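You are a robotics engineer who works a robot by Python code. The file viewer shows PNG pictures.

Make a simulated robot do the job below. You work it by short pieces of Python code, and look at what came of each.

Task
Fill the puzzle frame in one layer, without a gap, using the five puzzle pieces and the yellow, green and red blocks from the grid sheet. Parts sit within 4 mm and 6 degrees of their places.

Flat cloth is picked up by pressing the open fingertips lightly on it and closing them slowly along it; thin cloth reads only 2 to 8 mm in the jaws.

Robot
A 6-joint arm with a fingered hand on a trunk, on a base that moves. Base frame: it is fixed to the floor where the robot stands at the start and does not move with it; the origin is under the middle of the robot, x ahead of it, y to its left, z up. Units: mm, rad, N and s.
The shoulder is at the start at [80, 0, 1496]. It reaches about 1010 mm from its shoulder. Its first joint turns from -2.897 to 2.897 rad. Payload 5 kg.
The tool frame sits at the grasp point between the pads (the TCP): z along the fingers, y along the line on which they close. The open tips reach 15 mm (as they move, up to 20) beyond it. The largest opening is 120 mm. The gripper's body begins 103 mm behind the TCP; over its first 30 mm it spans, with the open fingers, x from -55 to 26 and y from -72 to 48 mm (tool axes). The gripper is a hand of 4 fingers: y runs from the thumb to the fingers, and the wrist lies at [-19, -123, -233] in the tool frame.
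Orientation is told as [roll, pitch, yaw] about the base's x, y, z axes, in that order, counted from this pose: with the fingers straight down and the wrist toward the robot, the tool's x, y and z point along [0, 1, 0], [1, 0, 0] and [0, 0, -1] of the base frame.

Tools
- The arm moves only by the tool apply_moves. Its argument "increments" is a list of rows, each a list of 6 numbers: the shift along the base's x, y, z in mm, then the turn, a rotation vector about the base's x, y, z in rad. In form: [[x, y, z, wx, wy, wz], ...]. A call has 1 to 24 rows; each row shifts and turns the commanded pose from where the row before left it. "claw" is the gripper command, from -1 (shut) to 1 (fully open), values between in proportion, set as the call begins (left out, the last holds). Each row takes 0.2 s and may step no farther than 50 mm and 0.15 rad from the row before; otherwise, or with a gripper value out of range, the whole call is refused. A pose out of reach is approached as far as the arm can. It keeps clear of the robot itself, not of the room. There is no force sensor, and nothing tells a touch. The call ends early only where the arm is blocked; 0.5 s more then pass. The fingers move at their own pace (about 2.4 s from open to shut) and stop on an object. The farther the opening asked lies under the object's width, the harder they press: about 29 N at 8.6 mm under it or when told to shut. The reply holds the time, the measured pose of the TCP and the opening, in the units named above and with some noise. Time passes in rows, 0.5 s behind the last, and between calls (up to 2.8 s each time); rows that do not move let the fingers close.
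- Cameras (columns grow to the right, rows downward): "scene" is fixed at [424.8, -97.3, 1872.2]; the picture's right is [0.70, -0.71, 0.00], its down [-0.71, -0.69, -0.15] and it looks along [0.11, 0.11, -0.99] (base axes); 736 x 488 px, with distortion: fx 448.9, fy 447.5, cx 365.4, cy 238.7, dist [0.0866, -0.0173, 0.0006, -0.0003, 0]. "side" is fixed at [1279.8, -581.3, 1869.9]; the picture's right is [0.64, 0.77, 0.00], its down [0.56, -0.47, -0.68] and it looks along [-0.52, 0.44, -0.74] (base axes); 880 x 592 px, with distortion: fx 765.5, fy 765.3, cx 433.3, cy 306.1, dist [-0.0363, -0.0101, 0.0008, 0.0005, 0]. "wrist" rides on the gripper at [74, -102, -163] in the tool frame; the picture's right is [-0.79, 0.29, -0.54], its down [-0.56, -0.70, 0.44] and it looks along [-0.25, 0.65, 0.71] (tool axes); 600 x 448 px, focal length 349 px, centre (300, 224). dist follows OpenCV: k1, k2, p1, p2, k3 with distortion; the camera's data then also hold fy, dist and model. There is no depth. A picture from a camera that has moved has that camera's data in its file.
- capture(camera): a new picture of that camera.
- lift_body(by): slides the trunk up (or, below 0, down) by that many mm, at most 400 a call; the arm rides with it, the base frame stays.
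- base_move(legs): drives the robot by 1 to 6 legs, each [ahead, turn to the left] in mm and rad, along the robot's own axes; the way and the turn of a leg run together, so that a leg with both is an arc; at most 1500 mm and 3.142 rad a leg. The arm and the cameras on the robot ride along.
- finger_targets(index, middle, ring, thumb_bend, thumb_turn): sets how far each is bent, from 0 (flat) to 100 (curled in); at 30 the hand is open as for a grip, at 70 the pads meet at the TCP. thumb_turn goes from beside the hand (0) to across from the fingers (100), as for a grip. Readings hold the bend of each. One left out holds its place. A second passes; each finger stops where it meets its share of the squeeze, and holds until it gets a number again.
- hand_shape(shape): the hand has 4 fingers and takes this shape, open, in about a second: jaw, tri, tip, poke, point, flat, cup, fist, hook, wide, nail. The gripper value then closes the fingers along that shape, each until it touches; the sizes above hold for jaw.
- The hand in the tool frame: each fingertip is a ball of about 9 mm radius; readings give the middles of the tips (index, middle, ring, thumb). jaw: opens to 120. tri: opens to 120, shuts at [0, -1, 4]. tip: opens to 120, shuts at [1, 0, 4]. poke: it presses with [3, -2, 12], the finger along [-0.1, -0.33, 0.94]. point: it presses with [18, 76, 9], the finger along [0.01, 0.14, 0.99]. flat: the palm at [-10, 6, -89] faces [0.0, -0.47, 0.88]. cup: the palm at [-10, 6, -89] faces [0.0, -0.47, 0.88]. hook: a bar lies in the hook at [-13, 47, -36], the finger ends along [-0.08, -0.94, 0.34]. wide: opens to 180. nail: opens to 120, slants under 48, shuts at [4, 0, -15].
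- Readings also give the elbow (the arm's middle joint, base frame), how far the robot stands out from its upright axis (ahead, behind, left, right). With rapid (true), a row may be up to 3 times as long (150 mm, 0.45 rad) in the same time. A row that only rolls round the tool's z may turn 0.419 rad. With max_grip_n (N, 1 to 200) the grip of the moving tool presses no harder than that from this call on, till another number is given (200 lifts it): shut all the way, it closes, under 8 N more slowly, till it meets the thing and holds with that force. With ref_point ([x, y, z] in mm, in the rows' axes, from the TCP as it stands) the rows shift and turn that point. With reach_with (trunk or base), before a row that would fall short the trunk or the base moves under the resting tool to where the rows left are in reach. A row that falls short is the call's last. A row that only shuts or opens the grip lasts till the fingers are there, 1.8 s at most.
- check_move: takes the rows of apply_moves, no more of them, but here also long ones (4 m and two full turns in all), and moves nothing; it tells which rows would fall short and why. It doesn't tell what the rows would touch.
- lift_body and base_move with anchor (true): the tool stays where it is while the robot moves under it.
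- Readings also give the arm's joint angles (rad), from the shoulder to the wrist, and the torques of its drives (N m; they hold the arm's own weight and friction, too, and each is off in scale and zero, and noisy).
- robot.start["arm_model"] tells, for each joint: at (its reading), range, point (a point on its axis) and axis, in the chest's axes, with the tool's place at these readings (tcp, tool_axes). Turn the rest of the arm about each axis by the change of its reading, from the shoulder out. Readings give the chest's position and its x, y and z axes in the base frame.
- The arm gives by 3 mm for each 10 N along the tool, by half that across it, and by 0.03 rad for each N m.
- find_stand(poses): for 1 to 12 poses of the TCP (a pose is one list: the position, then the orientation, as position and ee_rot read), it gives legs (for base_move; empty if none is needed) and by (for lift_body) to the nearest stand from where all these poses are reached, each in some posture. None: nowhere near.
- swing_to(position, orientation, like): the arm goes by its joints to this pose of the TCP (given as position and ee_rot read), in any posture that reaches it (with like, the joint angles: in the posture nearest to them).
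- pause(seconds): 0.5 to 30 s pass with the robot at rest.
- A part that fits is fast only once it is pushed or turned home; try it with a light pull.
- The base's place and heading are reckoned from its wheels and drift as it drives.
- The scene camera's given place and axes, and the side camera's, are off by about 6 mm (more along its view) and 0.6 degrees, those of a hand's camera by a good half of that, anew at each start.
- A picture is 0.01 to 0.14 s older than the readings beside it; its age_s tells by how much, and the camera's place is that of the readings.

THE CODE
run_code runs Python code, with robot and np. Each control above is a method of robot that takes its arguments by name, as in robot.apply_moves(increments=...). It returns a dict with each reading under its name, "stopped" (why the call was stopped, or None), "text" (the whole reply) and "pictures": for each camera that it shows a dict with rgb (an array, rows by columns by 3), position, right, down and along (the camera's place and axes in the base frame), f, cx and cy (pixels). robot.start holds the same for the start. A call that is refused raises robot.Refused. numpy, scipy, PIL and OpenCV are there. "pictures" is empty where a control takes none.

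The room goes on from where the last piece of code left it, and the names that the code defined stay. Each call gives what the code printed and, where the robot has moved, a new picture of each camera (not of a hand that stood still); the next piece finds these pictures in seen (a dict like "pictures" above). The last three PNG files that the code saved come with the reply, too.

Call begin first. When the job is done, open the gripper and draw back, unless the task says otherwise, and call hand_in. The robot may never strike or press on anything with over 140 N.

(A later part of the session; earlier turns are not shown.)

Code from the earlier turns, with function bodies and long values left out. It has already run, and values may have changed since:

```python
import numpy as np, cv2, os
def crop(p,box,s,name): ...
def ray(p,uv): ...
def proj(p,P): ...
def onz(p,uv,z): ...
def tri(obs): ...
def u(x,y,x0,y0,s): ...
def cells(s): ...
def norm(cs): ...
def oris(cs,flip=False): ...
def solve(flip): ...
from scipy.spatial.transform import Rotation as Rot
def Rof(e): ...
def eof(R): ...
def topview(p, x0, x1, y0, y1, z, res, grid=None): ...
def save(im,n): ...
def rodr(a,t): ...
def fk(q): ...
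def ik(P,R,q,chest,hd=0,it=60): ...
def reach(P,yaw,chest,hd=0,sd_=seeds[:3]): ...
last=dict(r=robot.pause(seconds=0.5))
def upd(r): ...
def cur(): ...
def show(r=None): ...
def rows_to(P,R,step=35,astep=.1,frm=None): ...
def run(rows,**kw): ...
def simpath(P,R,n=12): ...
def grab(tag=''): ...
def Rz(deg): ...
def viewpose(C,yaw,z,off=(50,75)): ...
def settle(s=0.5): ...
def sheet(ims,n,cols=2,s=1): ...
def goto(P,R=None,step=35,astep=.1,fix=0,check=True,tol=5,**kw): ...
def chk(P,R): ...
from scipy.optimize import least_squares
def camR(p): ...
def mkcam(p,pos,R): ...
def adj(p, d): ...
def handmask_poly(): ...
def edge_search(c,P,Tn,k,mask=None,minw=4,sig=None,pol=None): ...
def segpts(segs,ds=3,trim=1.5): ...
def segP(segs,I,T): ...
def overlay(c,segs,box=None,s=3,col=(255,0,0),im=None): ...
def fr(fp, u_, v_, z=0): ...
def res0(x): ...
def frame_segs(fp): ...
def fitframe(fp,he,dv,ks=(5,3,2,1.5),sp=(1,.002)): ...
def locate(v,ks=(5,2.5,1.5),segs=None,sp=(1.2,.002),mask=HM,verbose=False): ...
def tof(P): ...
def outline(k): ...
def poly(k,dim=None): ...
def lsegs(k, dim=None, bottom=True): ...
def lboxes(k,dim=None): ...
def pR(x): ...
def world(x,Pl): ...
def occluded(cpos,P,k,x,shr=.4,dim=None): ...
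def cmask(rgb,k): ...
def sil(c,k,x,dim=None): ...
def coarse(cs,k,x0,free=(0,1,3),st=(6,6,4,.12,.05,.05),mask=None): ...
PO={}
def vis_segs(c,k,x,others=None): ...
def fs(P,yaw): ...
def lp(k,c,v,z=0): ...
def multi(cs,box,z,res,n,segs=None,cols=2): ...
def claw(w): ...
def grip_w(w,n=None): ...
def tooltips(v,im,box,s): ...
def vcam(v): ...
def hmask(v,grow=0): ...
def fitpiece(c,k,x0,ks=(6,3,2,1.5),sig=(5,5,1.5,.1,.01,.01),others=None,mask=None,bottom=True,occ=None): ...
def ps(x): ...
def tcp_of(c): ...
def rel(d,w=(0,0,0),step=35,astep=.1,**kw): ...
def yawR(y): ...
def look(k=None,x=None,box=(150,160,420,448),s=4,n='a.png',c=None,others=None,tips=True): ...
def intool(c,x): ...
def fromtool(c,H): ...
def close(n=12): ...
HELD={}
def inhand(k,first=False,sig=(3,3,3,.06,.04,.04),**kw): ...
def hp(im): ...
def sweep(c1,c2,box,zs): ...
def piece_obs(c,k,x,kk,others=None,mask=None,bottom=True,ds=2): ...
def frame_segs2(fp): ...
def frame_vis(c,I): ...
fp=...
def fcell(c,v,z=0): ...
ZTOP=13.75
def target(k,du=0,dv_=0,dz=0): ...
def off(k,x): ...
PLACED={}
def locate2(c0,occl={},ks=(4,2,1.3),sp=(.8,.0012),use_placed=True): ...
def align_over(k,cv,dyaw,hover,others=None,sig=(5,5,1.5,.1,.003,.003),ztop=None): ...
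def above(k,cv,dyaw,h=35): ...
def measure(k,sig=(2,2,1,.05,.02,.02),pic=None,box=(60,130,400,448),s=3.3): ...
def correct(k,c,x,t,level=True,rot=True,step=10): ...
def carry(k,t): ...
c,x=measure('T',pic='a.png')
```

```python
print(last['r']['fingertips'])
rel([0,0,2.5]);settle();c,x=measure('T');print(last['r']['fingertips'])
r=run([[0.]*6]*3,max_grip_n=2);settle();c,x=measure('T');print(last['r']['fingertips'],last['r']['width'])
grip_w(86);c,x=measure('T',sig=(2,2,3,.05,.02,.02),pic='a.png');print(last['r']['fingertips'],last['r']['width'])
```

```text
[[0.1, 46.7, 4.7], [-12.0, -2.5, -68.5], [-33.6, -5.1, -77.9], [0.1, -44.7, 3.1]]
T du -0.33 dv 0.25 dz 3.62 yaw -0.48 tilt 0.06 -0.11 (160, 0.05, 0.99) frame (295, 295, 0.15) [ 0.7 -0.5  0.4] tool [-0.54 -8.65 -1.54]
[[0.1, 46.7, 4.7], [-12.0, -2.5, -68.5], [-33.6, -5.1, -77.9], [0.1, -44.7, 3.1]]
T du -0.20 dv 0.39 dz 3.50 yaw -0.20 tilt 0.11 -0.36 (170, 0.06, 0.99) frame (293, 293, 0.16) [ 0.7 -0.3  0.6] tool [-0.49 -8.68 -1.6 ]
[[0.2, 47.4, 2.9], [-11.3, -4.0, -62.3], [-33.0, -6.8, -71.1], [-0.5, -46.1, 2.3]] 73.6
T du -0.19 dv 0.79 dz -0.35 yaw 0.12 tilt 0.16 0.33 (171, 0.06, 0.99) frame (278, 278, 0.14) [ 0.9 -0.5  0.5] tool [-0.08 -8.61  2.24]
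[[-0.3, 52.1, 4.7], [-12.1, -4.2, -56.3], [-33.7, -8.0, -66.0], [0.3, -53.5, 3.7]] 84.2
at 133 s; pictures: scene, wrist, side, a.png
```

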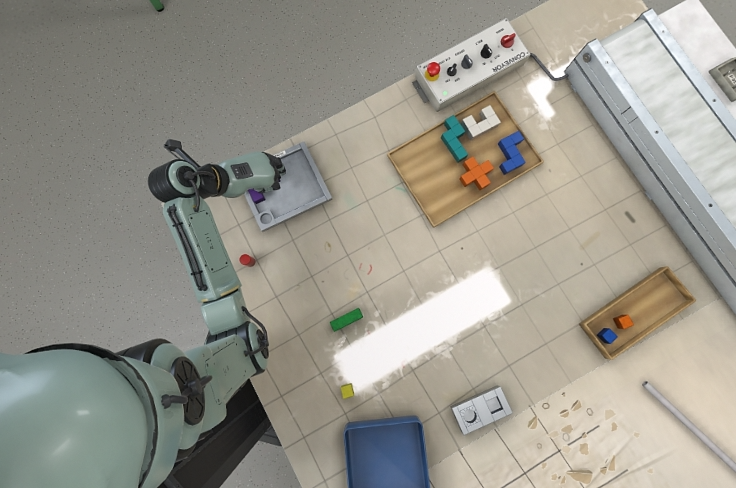

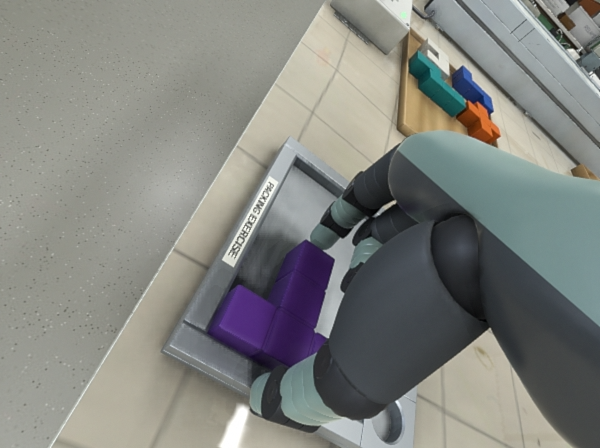

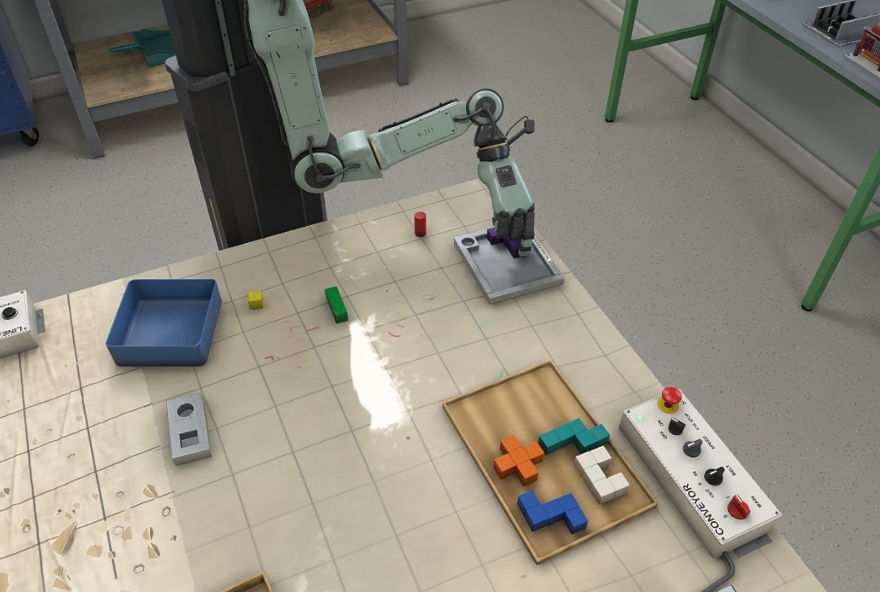

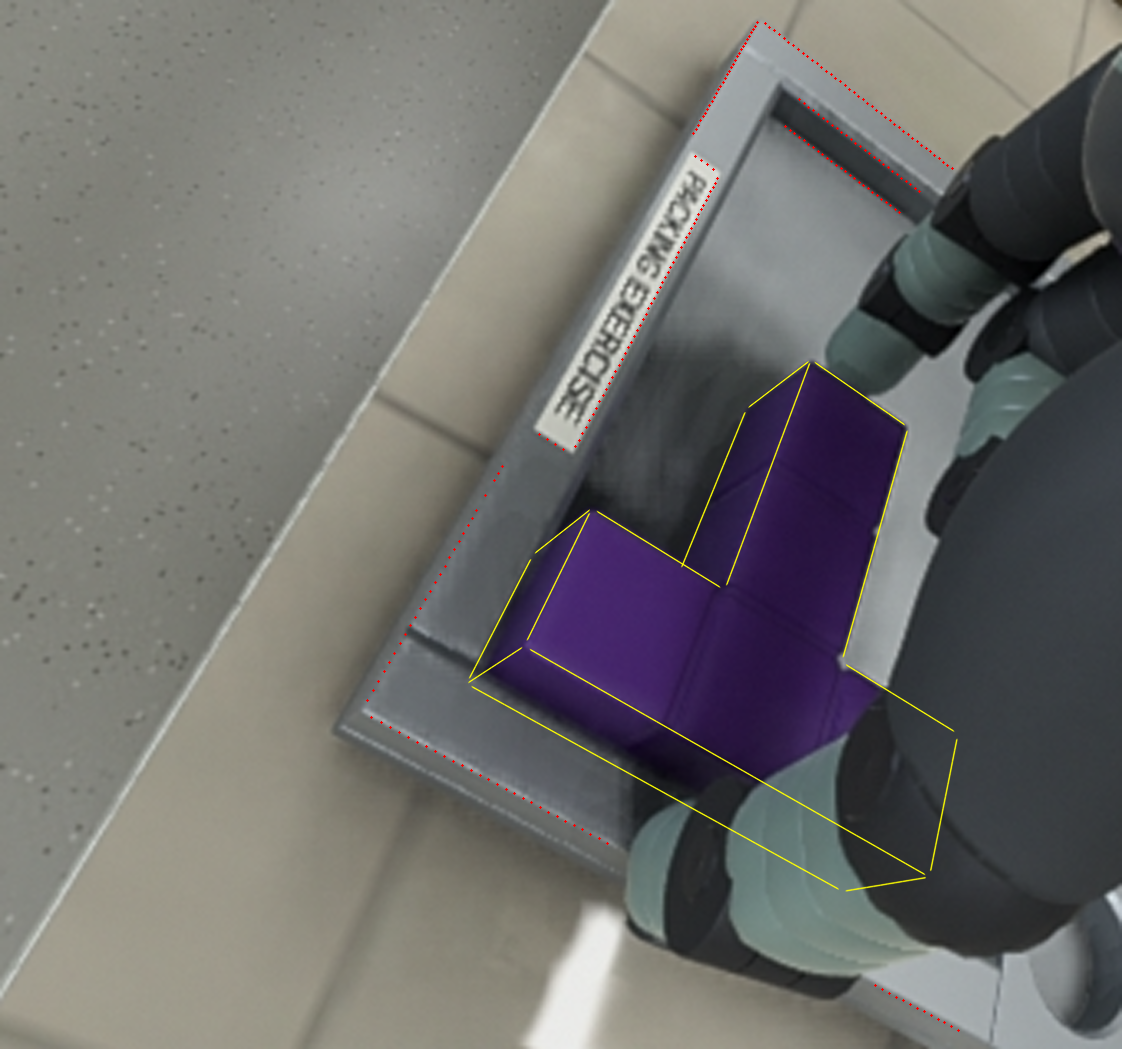

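```python
def survey(vs,keys=None,free6=False,pic='a.png'):
    keys=keys or list(PLACED);cs=[locate2(vcam(v),use_placed=False) for v in vs];c0=[vcam(v) for v in vs];dd=np.array([c['d'] for c in cs])
    X={k:PLACED[k].copy() for k in PLACED};sg=frame_segs2(fp);I,T=segpts(sg,1.5,1);P,Tn=segP(sg,I,T);nk=len(keys)
    for kk in (3,2,1.3):
        OF=[];OP=[]
        for i,v in enumerate(c0):
            c=adj(v,dd[i]);m=hmask(c,1.5);ok,uv,n,b=edge_search(c,P,Tn,min(kk,2),m);ok&=frame_vis(c,I)
            for k,x in X.items(): ok&=~occluded(c['position'],P,k,x,shr=-2)
            OF.append((P[ok],uv[ok],n[ok],np.minimum(b[ok]/15,1)));o_={}
            for k in keys:
                I2,T2,uv2,n2,w2=piece_obs(c,k,X[k],kk,X,m,False,1.5);Pl=segP(lsegs(k,bottom=False),I2,T2)[0];g=Pl[:,2]>-11;o_[k]=(Pl[g],uv2[g],n2[g],w2[g])
            OP.append(o_)
        def res(y):
            out=[]
            for i,v in enumerate(c0):
                c=adj(v,y[6*nk+6*i:6*nk+6*i+6]);Pp,uv,n,w=OF[i];out.append(((proj(c,Pp)-uv)*n).sum(1)*w)
                for j,k in enumerate(keys):
                    Pl,uv,n,w=OP[i][k]
                    if len(Pl): out.append(((proj(c,world(y[6*j:6*j+6],Pl))-uv)*n).sum(1)*w)
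            pr=[np.r_[(y[6*j+2]-fp[2]-ZTOP)/(5 if free6 else .3),y[6*j+4:6*j+6]/(.1 if free6 else .001)] for j in range(nk)]
            return np.r_[np.concatenate(out),np.concatenate(pr),y[6*nk:]/np.tile([.8]*3+[.0012]*3,len(vs))]
        o=least_squares(res,np.r_[np.concatenate([X[k] for k in keys]),dd.ravel()],loss='soft_l1',f_scale=.3,x_scale='jac',max_nfev=25)
        for j,k in enumerate(keys):X[k]=o.x[6*j:6*j+6]
        dd=o.x[6*nk:].reshape(-1,6)
    for k in keys: print(k,off(k,X[k]))
    print('cam corr (world)',[(camR(v)@d[:3]).round(1).tolist() for v,d in zip(c0,dd)])
    cs=[adj(v,d) for v,d in zip(c0,dd)]
    if pic:
        ims=[]
        for c in cs:
            U_,V_=np.meshgrid(np.arange(-5,195,.27),np.arange(168,-8,-.27));uv=proj(c,fr(fp,U_.ravel(),V_.ravel(),np.full(U_.size,ZTOP)).T).reshape(U_.shape+(2,)).astype(np.float32)
            im=cv2.remap(c['rgb'],uv[...,0],uv[...,1],cv2.INTER_CUBIC)
            for k in X:
                q=np.array([tof(p) for p in world(X[k],np.c_[poly(k),np.zeros(len(poly(k)))])]);cv2.polylines(im,[(np.c_[(q[:,0]+5)/.27,(168-q[:,1])/.27]*16).astype(np.int32)],True,(255,255,0),1,cv2.LINE_AA,4)
            ims.append(im)
        sheet(ims,pic)
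    return X,cs
def inspect(poses=(([440,225,880],-20),([560,290,880],30),([570,240,880],70),([590,280,880],100))):
    vs=[]
    for P,y in poses:
        try: goto(P,y);settle();vs.append(grab('insp'))
        except RuntimeError: pass
    return vs
PLACED['T']=PO['T'].copy()
rel([0,0,12],step=4);rel([0,0,40],step=20);grip_w(36,12)
upd(robot.lift_body(by=70,anchor=True))
vs=inspect();X,cs=survey(vs,free6=True);show()
```

```text
T du -0.40 dv 0.59 dz -0.11 yaw 0.34 tilt -0.30 -0.02
cam corr (world) [[0.5, -0.1, -0.1], [-0.0, -0.6, -0.7], [-0.0, -0.3, -0.6], [0.3, -0.2, 0.8]]
t 148.3 P [589.2, 280.1, 877.5] rot [ 0.06  0.11 99.98] w 33.7 q [-0.363, 0.213, 0.0, 1.597, 0.634, -1.653, -1.279] elb [314.9, 45.0, 1069.3] chest [118.8, -0.4, 1458.9]
at 148 s; pictures: scene, wrist, side, a.png
```

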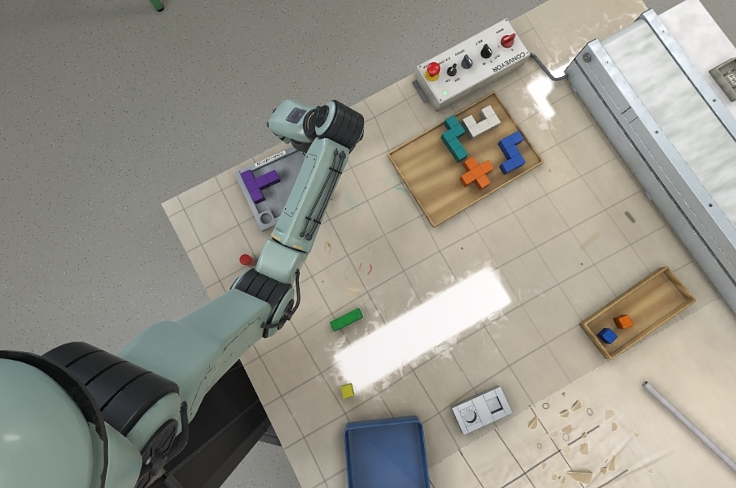

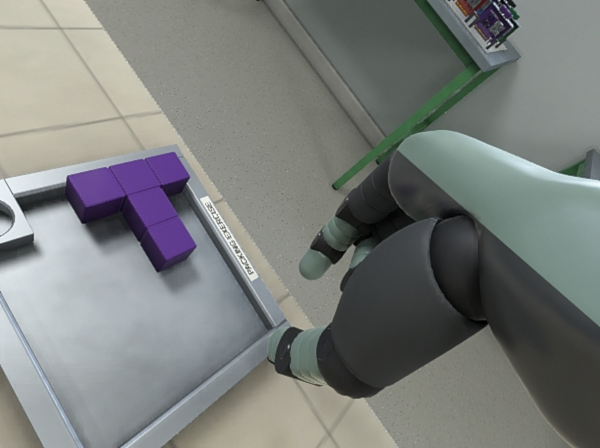

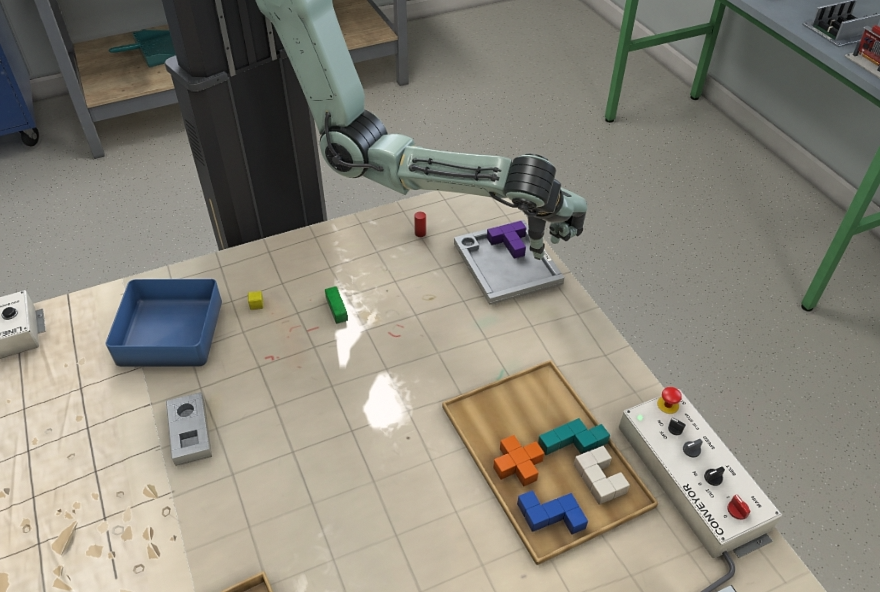

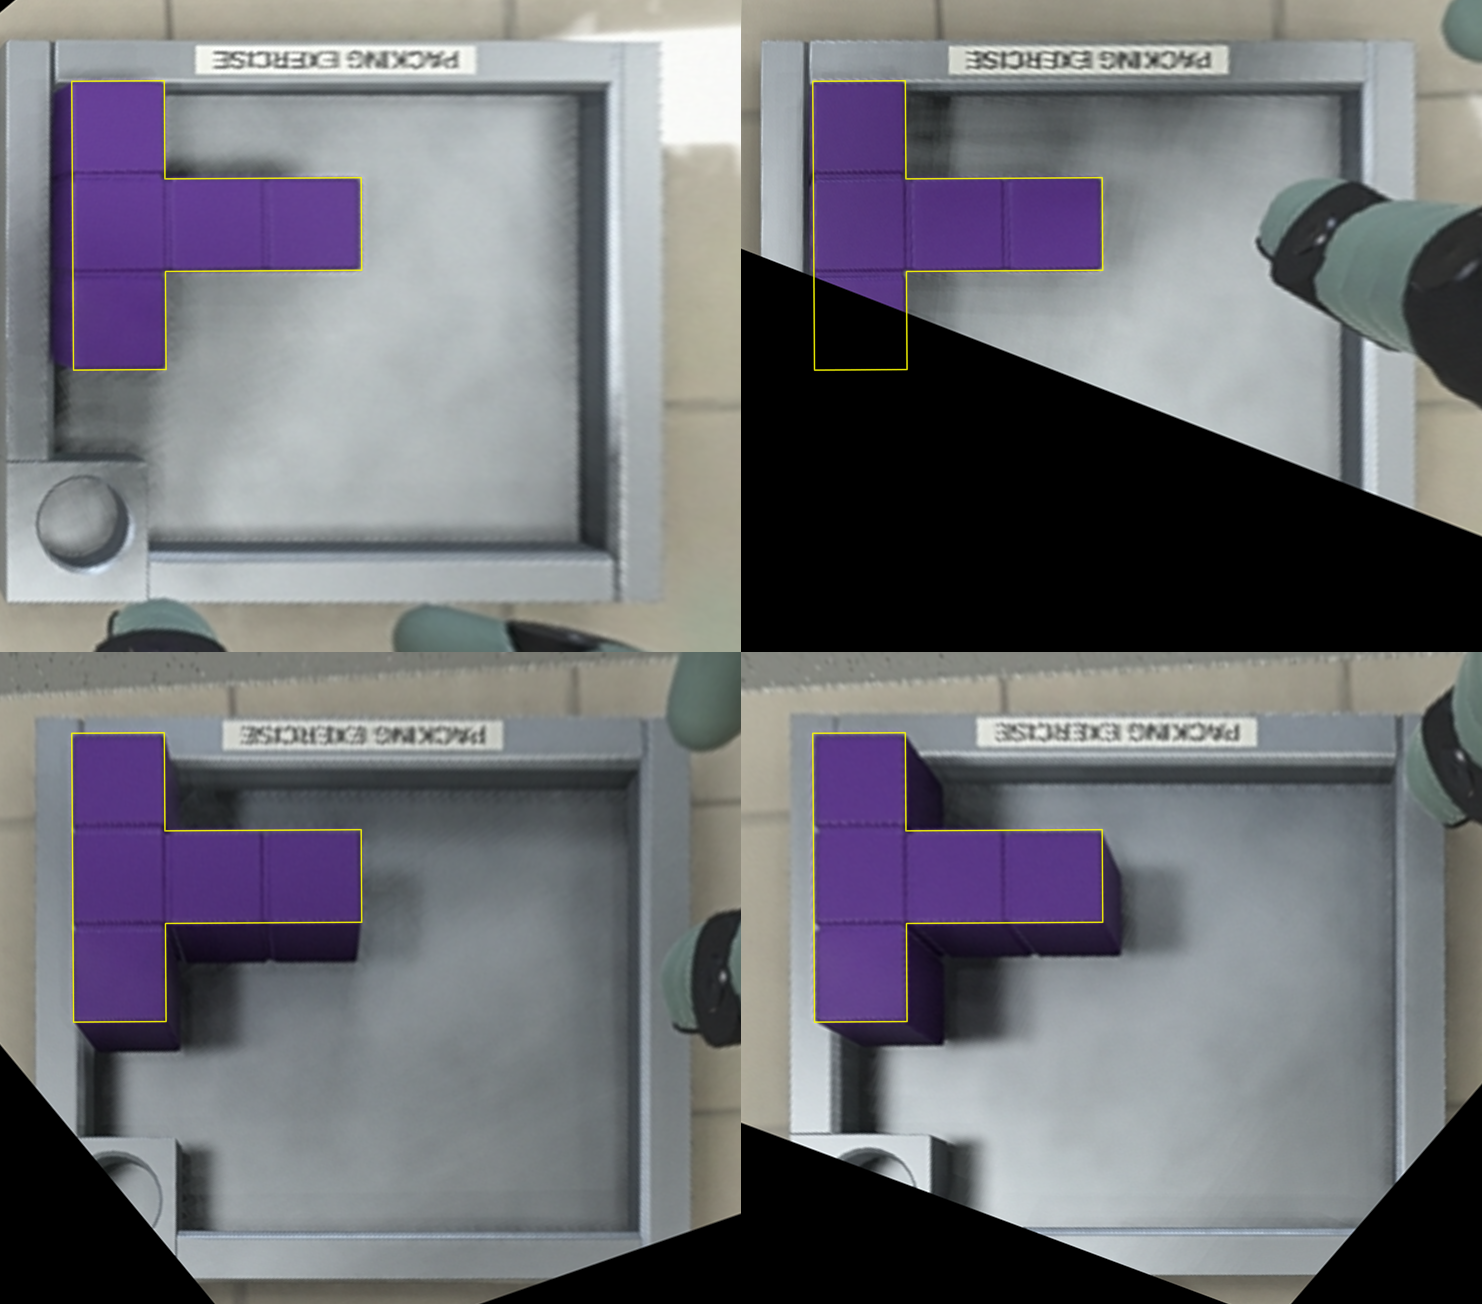

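```python
PLACED.update(survey(vs,pic=None)[0])
goto([680,120,890],30);goto([800,30,880],-14)
upd(robot.lift_body(by=-40,anchor=True));grip_w(36)
tray=lambda ks:{k:PO[k] for k in ks}
above('N',(2,4),-90,38);show()
align_over('N',(2.0,4),-90,15,tray('UZX'));align_over('N',(2.0,4),-90,-6.5,tray('UZX'))
look('N',PO['N'],box=(130,130,420,448),s=3,others=tray('UZX'));show()
```

```text
T du -0.40 dv 0.55 dz -0.11 yaw 0.34 tilt -0.01 -0.00
cam corr (world) [[0.5, -0.2, -0.1], [-0.0, -0.6, -0.7], [-0.0, -0.4, -0.6], [0.3, -0.3, 0.8]]
t 157.2 P [878.0, 30.0, 845.9] rot [ -0.23  -0.17 -13.98] w 33.7 q [-0.077, 0.463, 0.0, 1.23, -0.216, -1.082, 0.356] elb [412.4, 17.4, 1074.3] chest [117.8, -0.2, 1420.0]
fit (892.66 44.51 809.77 | 76.15 | tilt -0.18 -0.01) (310, 0.12, 0.99) move [  1.208   1.569 -15.973] [0. 0. 0.]
fit (893.32 44.52 810.10 | 76.11 | tilt -0.07 0.00) (291, 0.1, 0.99) move [  0.102  -0.457 -22.048] [0. 0. 0.]
t 159.9 P [879.6, 32.4, 805.8] rot [ -0.23  -0.17 -13.98] w 33.7 q [-0.08, 0.473, 0.0, 1.103, -0.236, -0.967, 0.391] elb [415.9, 15.7, 1076.8] chest [116.9, -0.3, 1419.6]
at 160 s; pictures: scene, wrist, side, a.png
```

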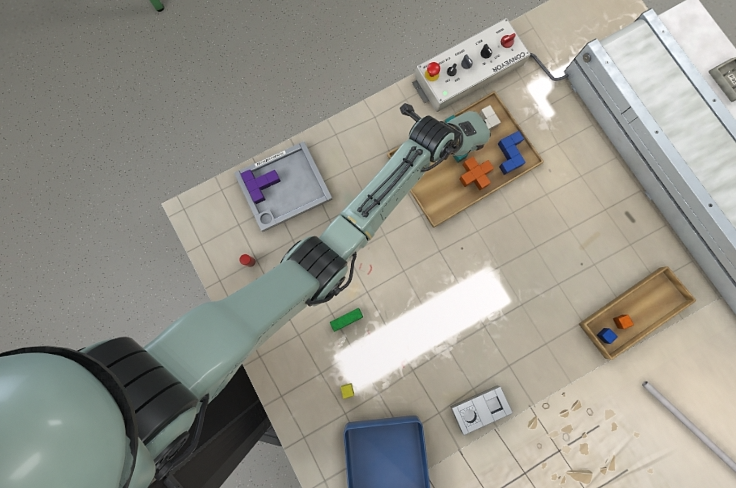

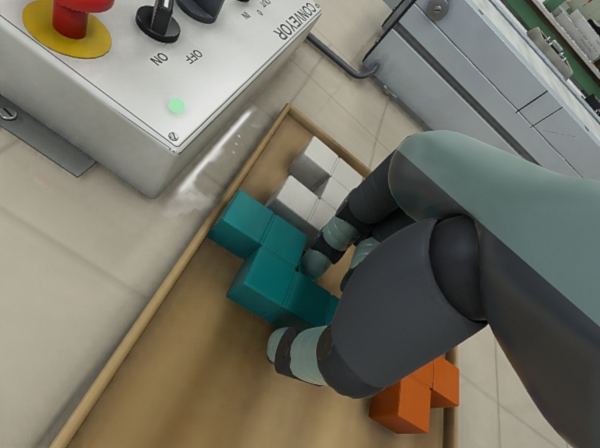

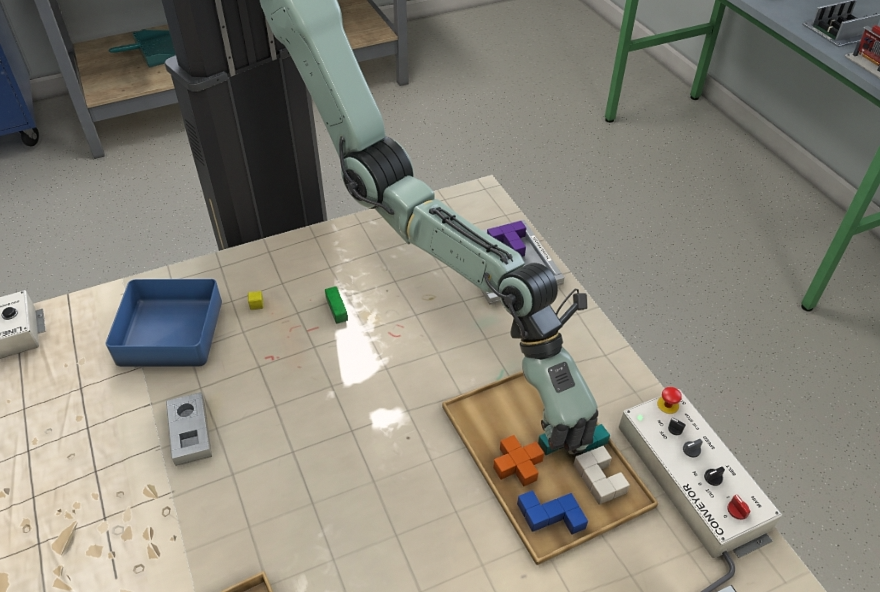

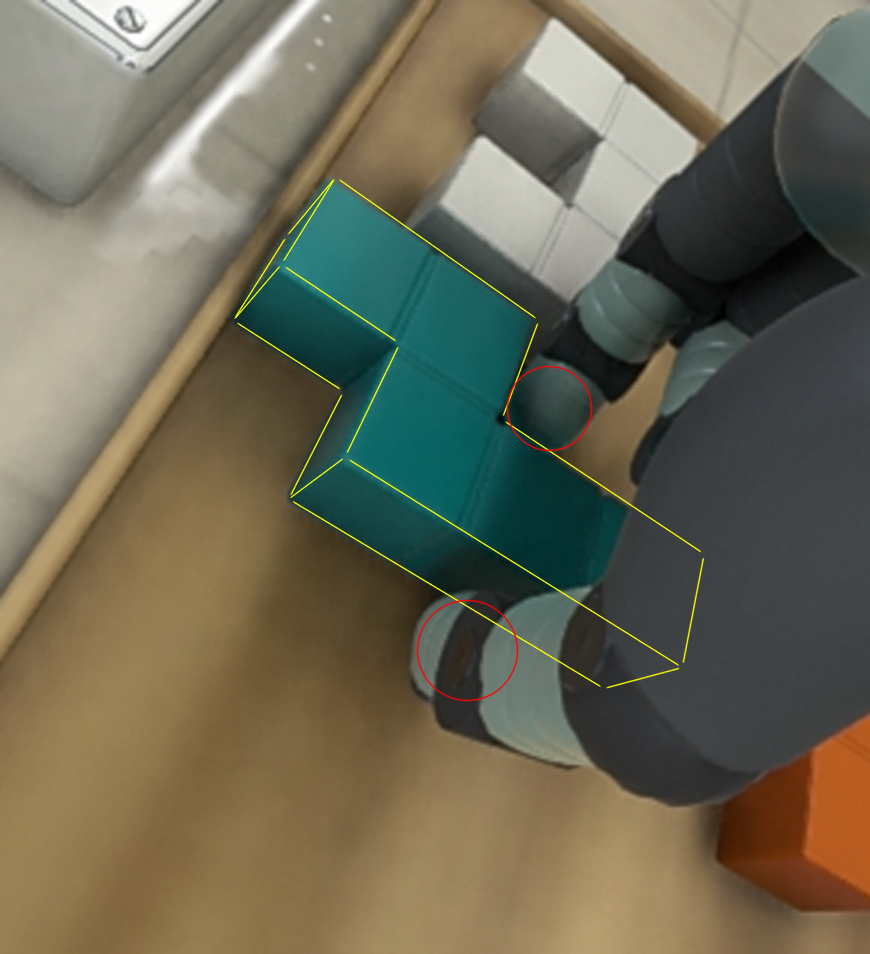

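```python
print(fs([600,30,803],-80),fs([600,30,835],-80),fs([600,30,803],100),fs([600,30,835],100))
close(16);c,x=inhand('N',True,others=tray('UZX'))
rel([0,0,8],step=4);rel([0,0,42],step=14);settle();c,x=inhand('N')
goto([760,30,856],-40);goto([605,25,835],-80);settle();c,x=inhand('N');look('N',x,c=c,s=3);show()
```

```text
0 0 0 0
width 20.0 tips [1.9, 17.8, 5.0] [-0.7, -20.1, 2.6]
held (893.66 44.93 809.14 | 77.13 | tilt -0.79 0.33) (244, 0.07, 0.99) in tool [15.64  10.514 -2.922] w 20.0
held (893.39 45.92 860.21 | 76.47 | tilt -0.72 2.50) (257, 0.11, 0.97) in tool [16.078 10.649 -2.297] w 18.8
held (623.44 16.25 838.11 | 9.54 | tilt 0.12 1.00) (249, 0.08, 0.98) in tool [16.191 11.3   -2.111] w 19.6
t 167.9 P [605.4, 24.4, 836.4] rot [  0.     0.23 -79.98] w 19.6 q [-0.368, 0.047, 0.0, 1.794, -0.67, -1.902, 1.559] elb [249.3, 16.6, 1018.4] chest [116.9, -0.3, 1419.6]
at 168 s; pictures: scene, wrist, side, a.png
```

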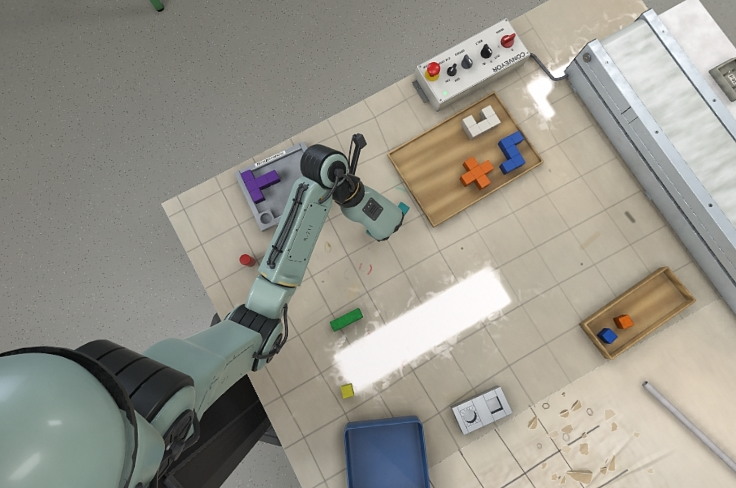

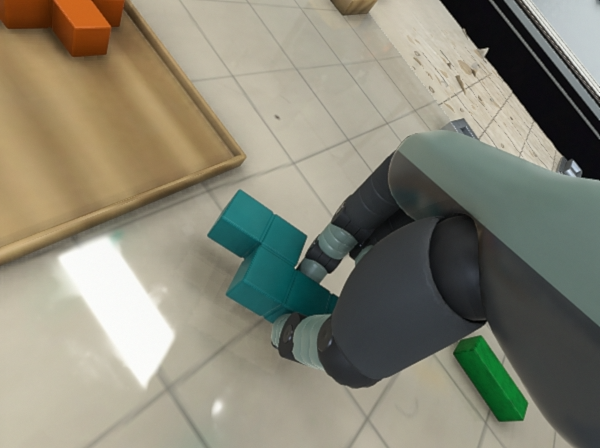

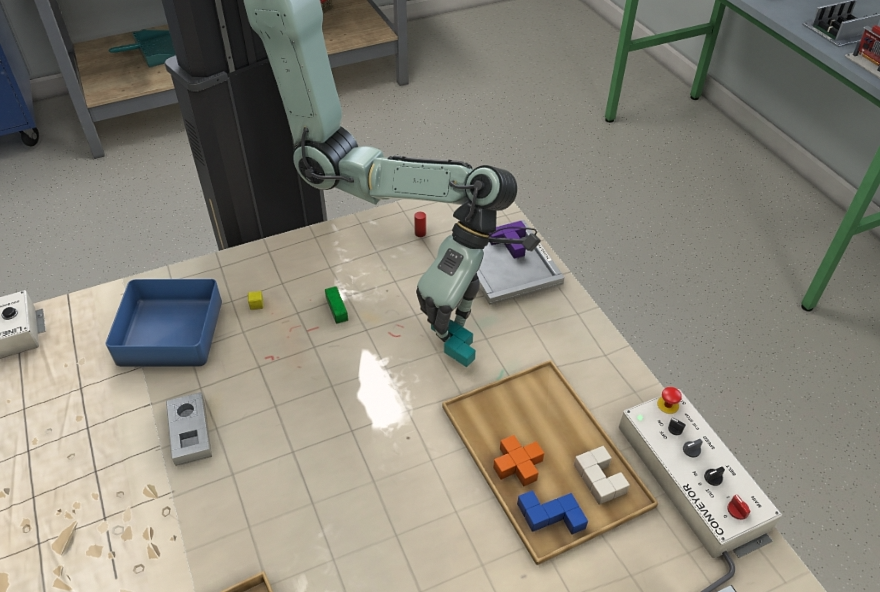

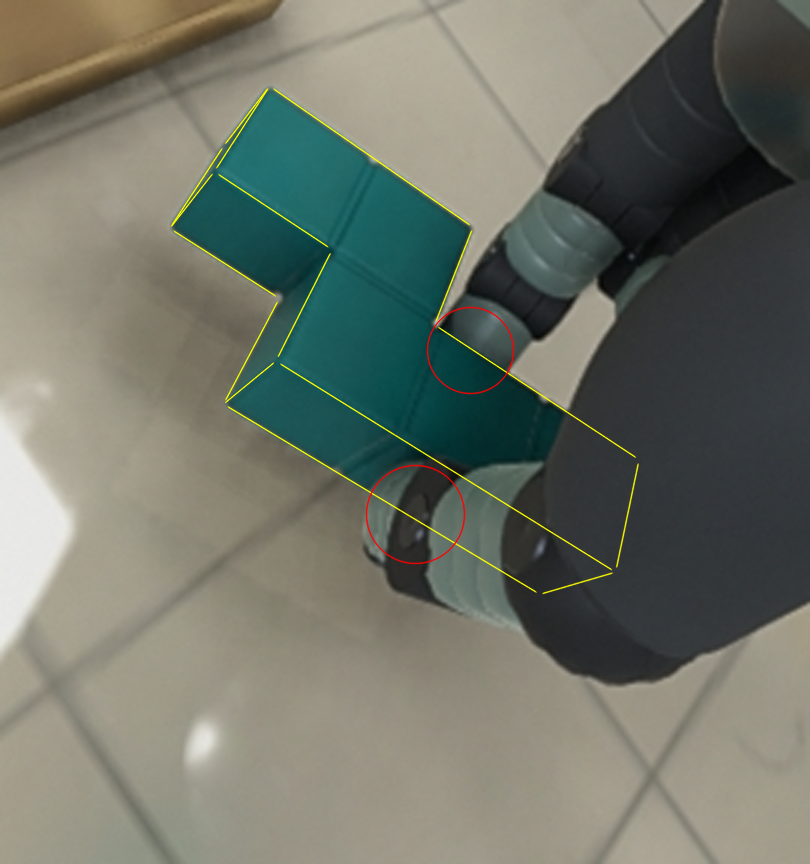

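```python
def setdown(k,xy=None):
    c,x=inhand(k);d=np.zeros(3) if xy is None else np.r_[np.array(xy)-x[:2],0];h=x[2]-804.6
    rel(d+[0,0,-(h-6)],step=14);rel([0,0,-6],step=2);settle();c,x=inhand(k)
    return x
setdown('N',(600,25));grip_w(36);rel([0,0,40],step=14)
goto([620,25,848],10);grip_w(64)
above('N',(2.76,3.5),90,36);show()
align_over('N',(2.76,3.5),90,15,ztop=804.7);align_over('N',(2.76,3.5),90,-5,ztop=804.7)
close(15);c,x=inhand('N',True,sig=(3,3,1,.06,.02,.02));look('N',x,c=c,s=3)
```

```text
held (623.43 16.23 838.09 | 9.55 | tilt 0.18 0.97) (249, 0.08, 0.98) in tool [16.183 11.323 -2.098] w 19.6
held (600.01 26.03 804.12 | 10.08 | tilt -0.04 0.43) (247, 0.07, 0.98) in tool [16.059 10.881 -2.499] w 19.0
t 182.8 P [603.7, 24.9, 840.6] rot [-0.11  0.   99.81] w 62.4 q [0.204, 0.192, 0.0, 1.621, 0.66, -1.99, -1.726] elb [311.2, -24.5, 1026.4] chest [117.1, -0.4, 1419.6]
fit (599.73 27.61 803.83 | 9.69 | tilt 0.02 -0.02) (275, 0.12, 0.98) move [  1.147   0.9   -16.545] [-0.  0. -0.]
fit (599.33 27.38 803.52 | 9.75 | tilt 0.02 -0.05) (268, 0.12, 0.99) move [  0.502   0.221 -19.253] [-0.  0. -0.]
width 46.3 tips [-0.1, 31.7, 5.2] [-0.2, -32.9, 3.1]
held (599.35 28.38 803.96 | 9.53 | tilt 0.10 -0.92) (223, 0.08, 0.99) in tool [4.411 4.013 0.102] w 46.3
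at 187 s; pictures: scene, wrist, side, a.png
```

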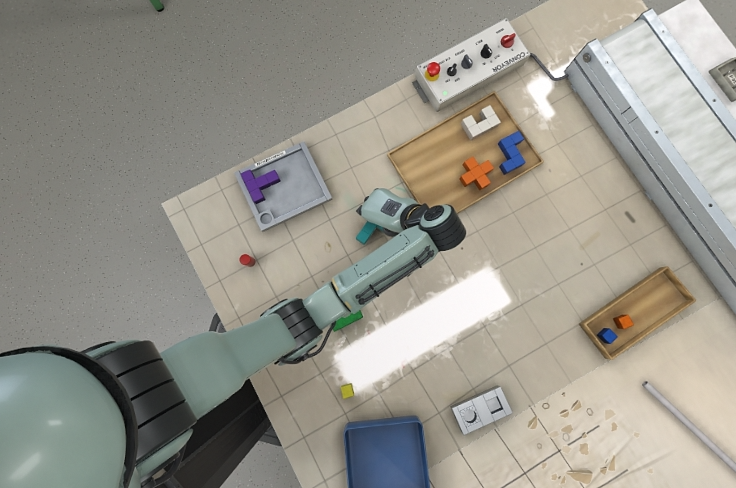

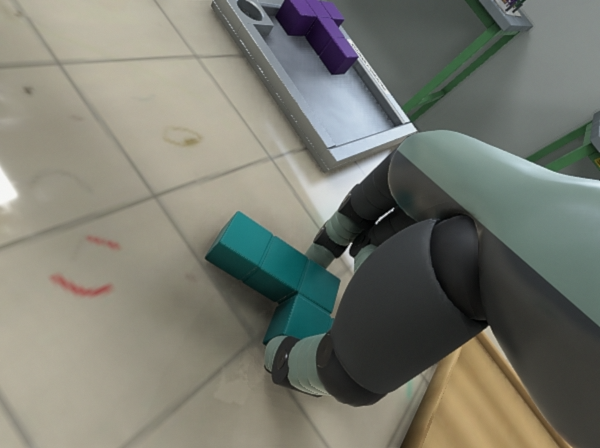

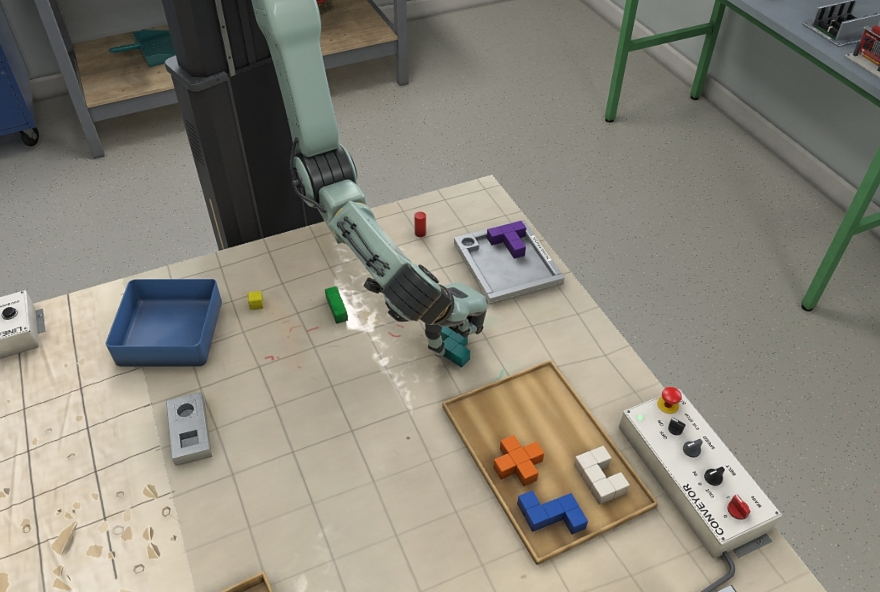

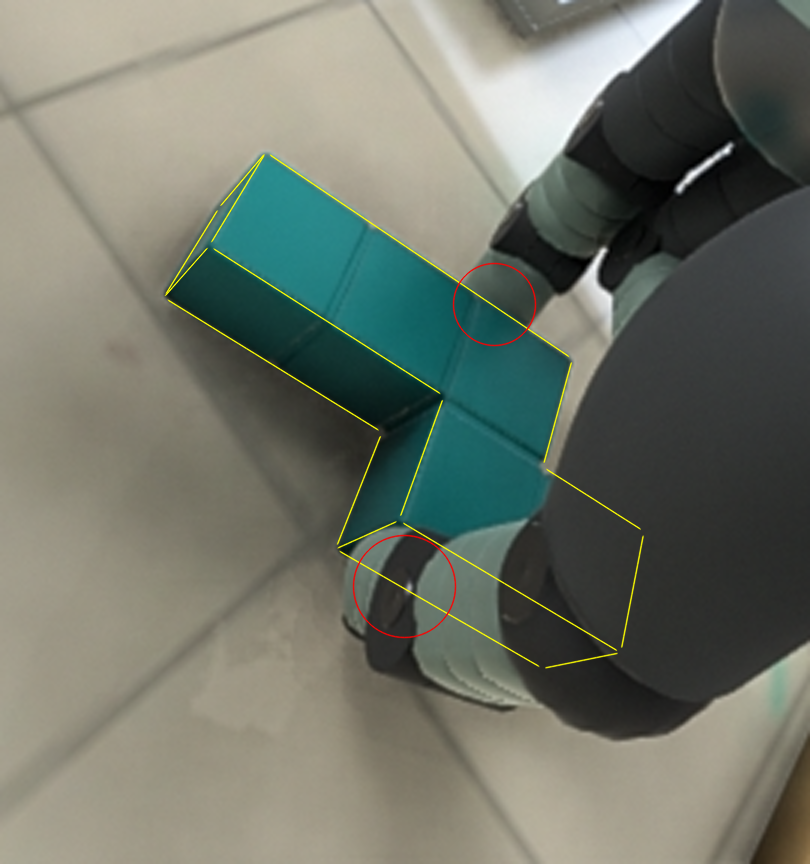

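```python
rel([0,0,8],step=4);rel([0,0,18],step=9);settle();inhand('N')
goto([600,60,858],80,step=25,astep=.08);settle();inhand('N')
carry('N',target('N',0,.5,42));show()
c,x=measure('N',pic='a.png',box=(20,110,400,448),s=3)
```

```text
held (599.31 27.07 831.58 | 9.20 | tilt 0.02 -1.46) (218, 0.1, 0.98) in tool [ 4.553  4.023 -0.021] w 46.3
held (595.08 65.46 858.11 | -10.63 | tilt 0.22 -1.50) (226, 0.12, 0.97) in tool [ 4.699  3.841 -0.185] w 46.3
t 194.3 P [529.4, 294.0, 853.8] rot [-0.11  0.06 71.68] w 46.1 q [-0.506, -0.04, 0.0, 1.943, 0.424, -1.412, -0.707] elb [216.3, 15.5, 1012.9] chest [116.9, -0.1, 1419.6]
N du 0.94 dv -0.16 dz 41.37 yaw 2.18 tilt 0.30 -1.75 (227, 0.11, 0.98) frame (191, 344, 0.12) [0.9 0.2 0.6] tool [ 4.5   3.52 -0.32]
at 194 s; pictures: scene, wrist, side, a.png
```

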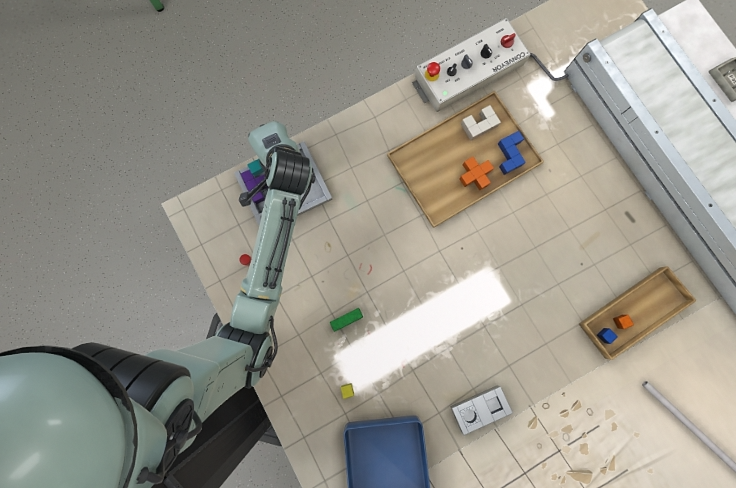

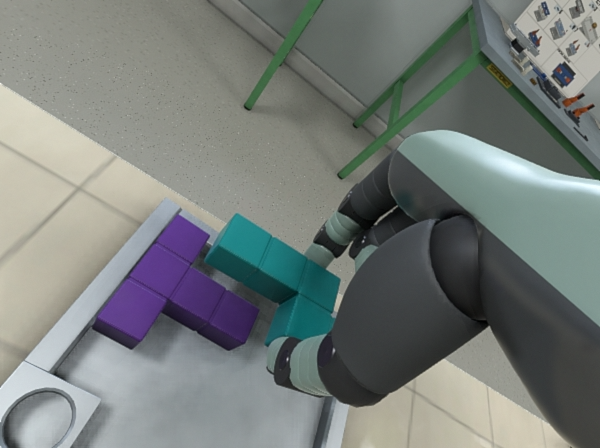

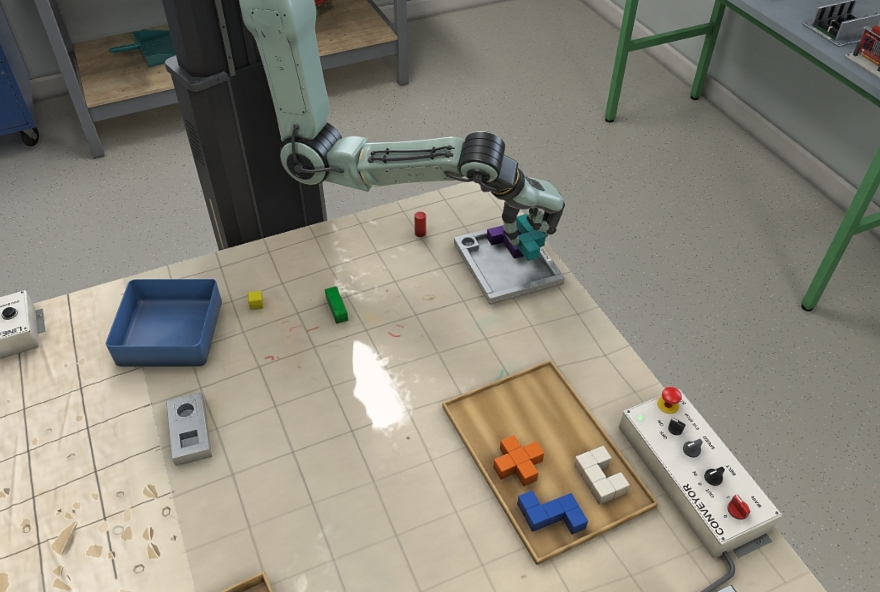

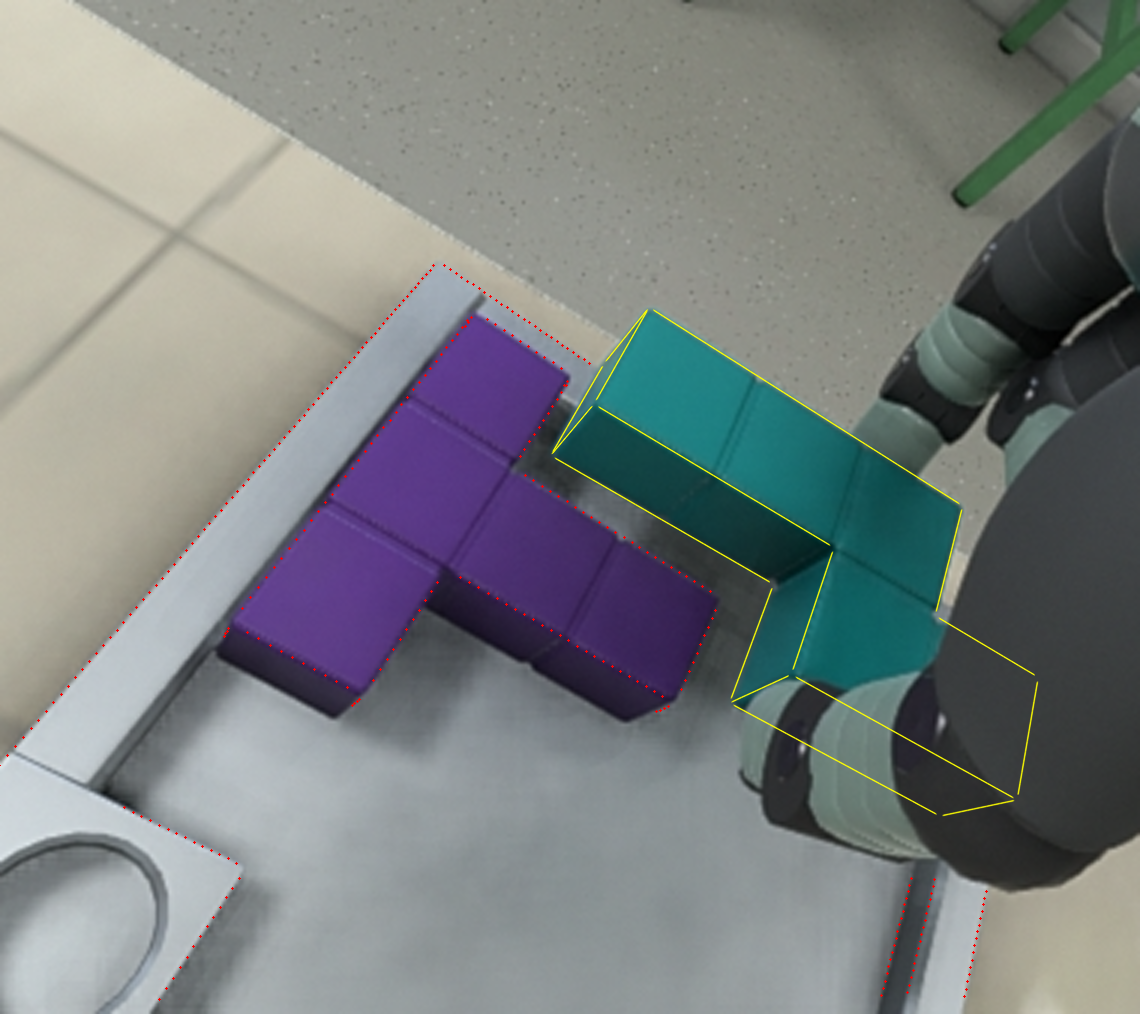

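```python
B=dict(box=(20,110,400,448),s=3)
correct('N',c,x,target('N',.2,.8,32));c,x=measure('N');print(last['r']['fingertips'][0],last['r']['fingertips'][3],np.degrees(last['r']['ee_rot']))
settle(2);c,x=measure('N')
correct('N',c,x,target('N',.2,.8,28));c,x=measure('N',pic='a.png',**B);print(last['r']['fingertips'][0],last['r']['fingertips'][3],np.degrees(last['r']['ee_rot']))
```

```text
N du -0.22 dv 1.39 dz 32.42 yaw -0.74 tilt 0.17 0.83 (235, 0.12, 0.98) frame (184, 336, 0.13) [ 1.   0.6 -0.7] tool [ 4.97  3.4  -0.54]
[-0.1, 31.7, 5.2] [0.1, -32.7, 2.8] [ 1.719  0.286 69.557]
N du -0.25 dv 1.28 dz 32.49 yaw -0.76 tilt 0.26 0.85 (236, 0.12, 0.98) frame (184, 336, 0.13) [ 1.   0.7 -0.7] tool [ 4.99  3.31 -0.6 ]
N du 0.24 dv -0.40 dz 27.67 yaw -0.27 tilt -0.15 -0.02 (238, 0.1, 0.99) frame (185, 338, 0.13) [ 0.   0.1 -0.2] tool [ 5.06  3.19 -0.68]
[-0.1, 31.7, 5.2] [0.1, -32.7, 2.8] [ 0.802  0.688 70.13 ]
at 198 s; pictures: scene, wrist, side, a.png
```

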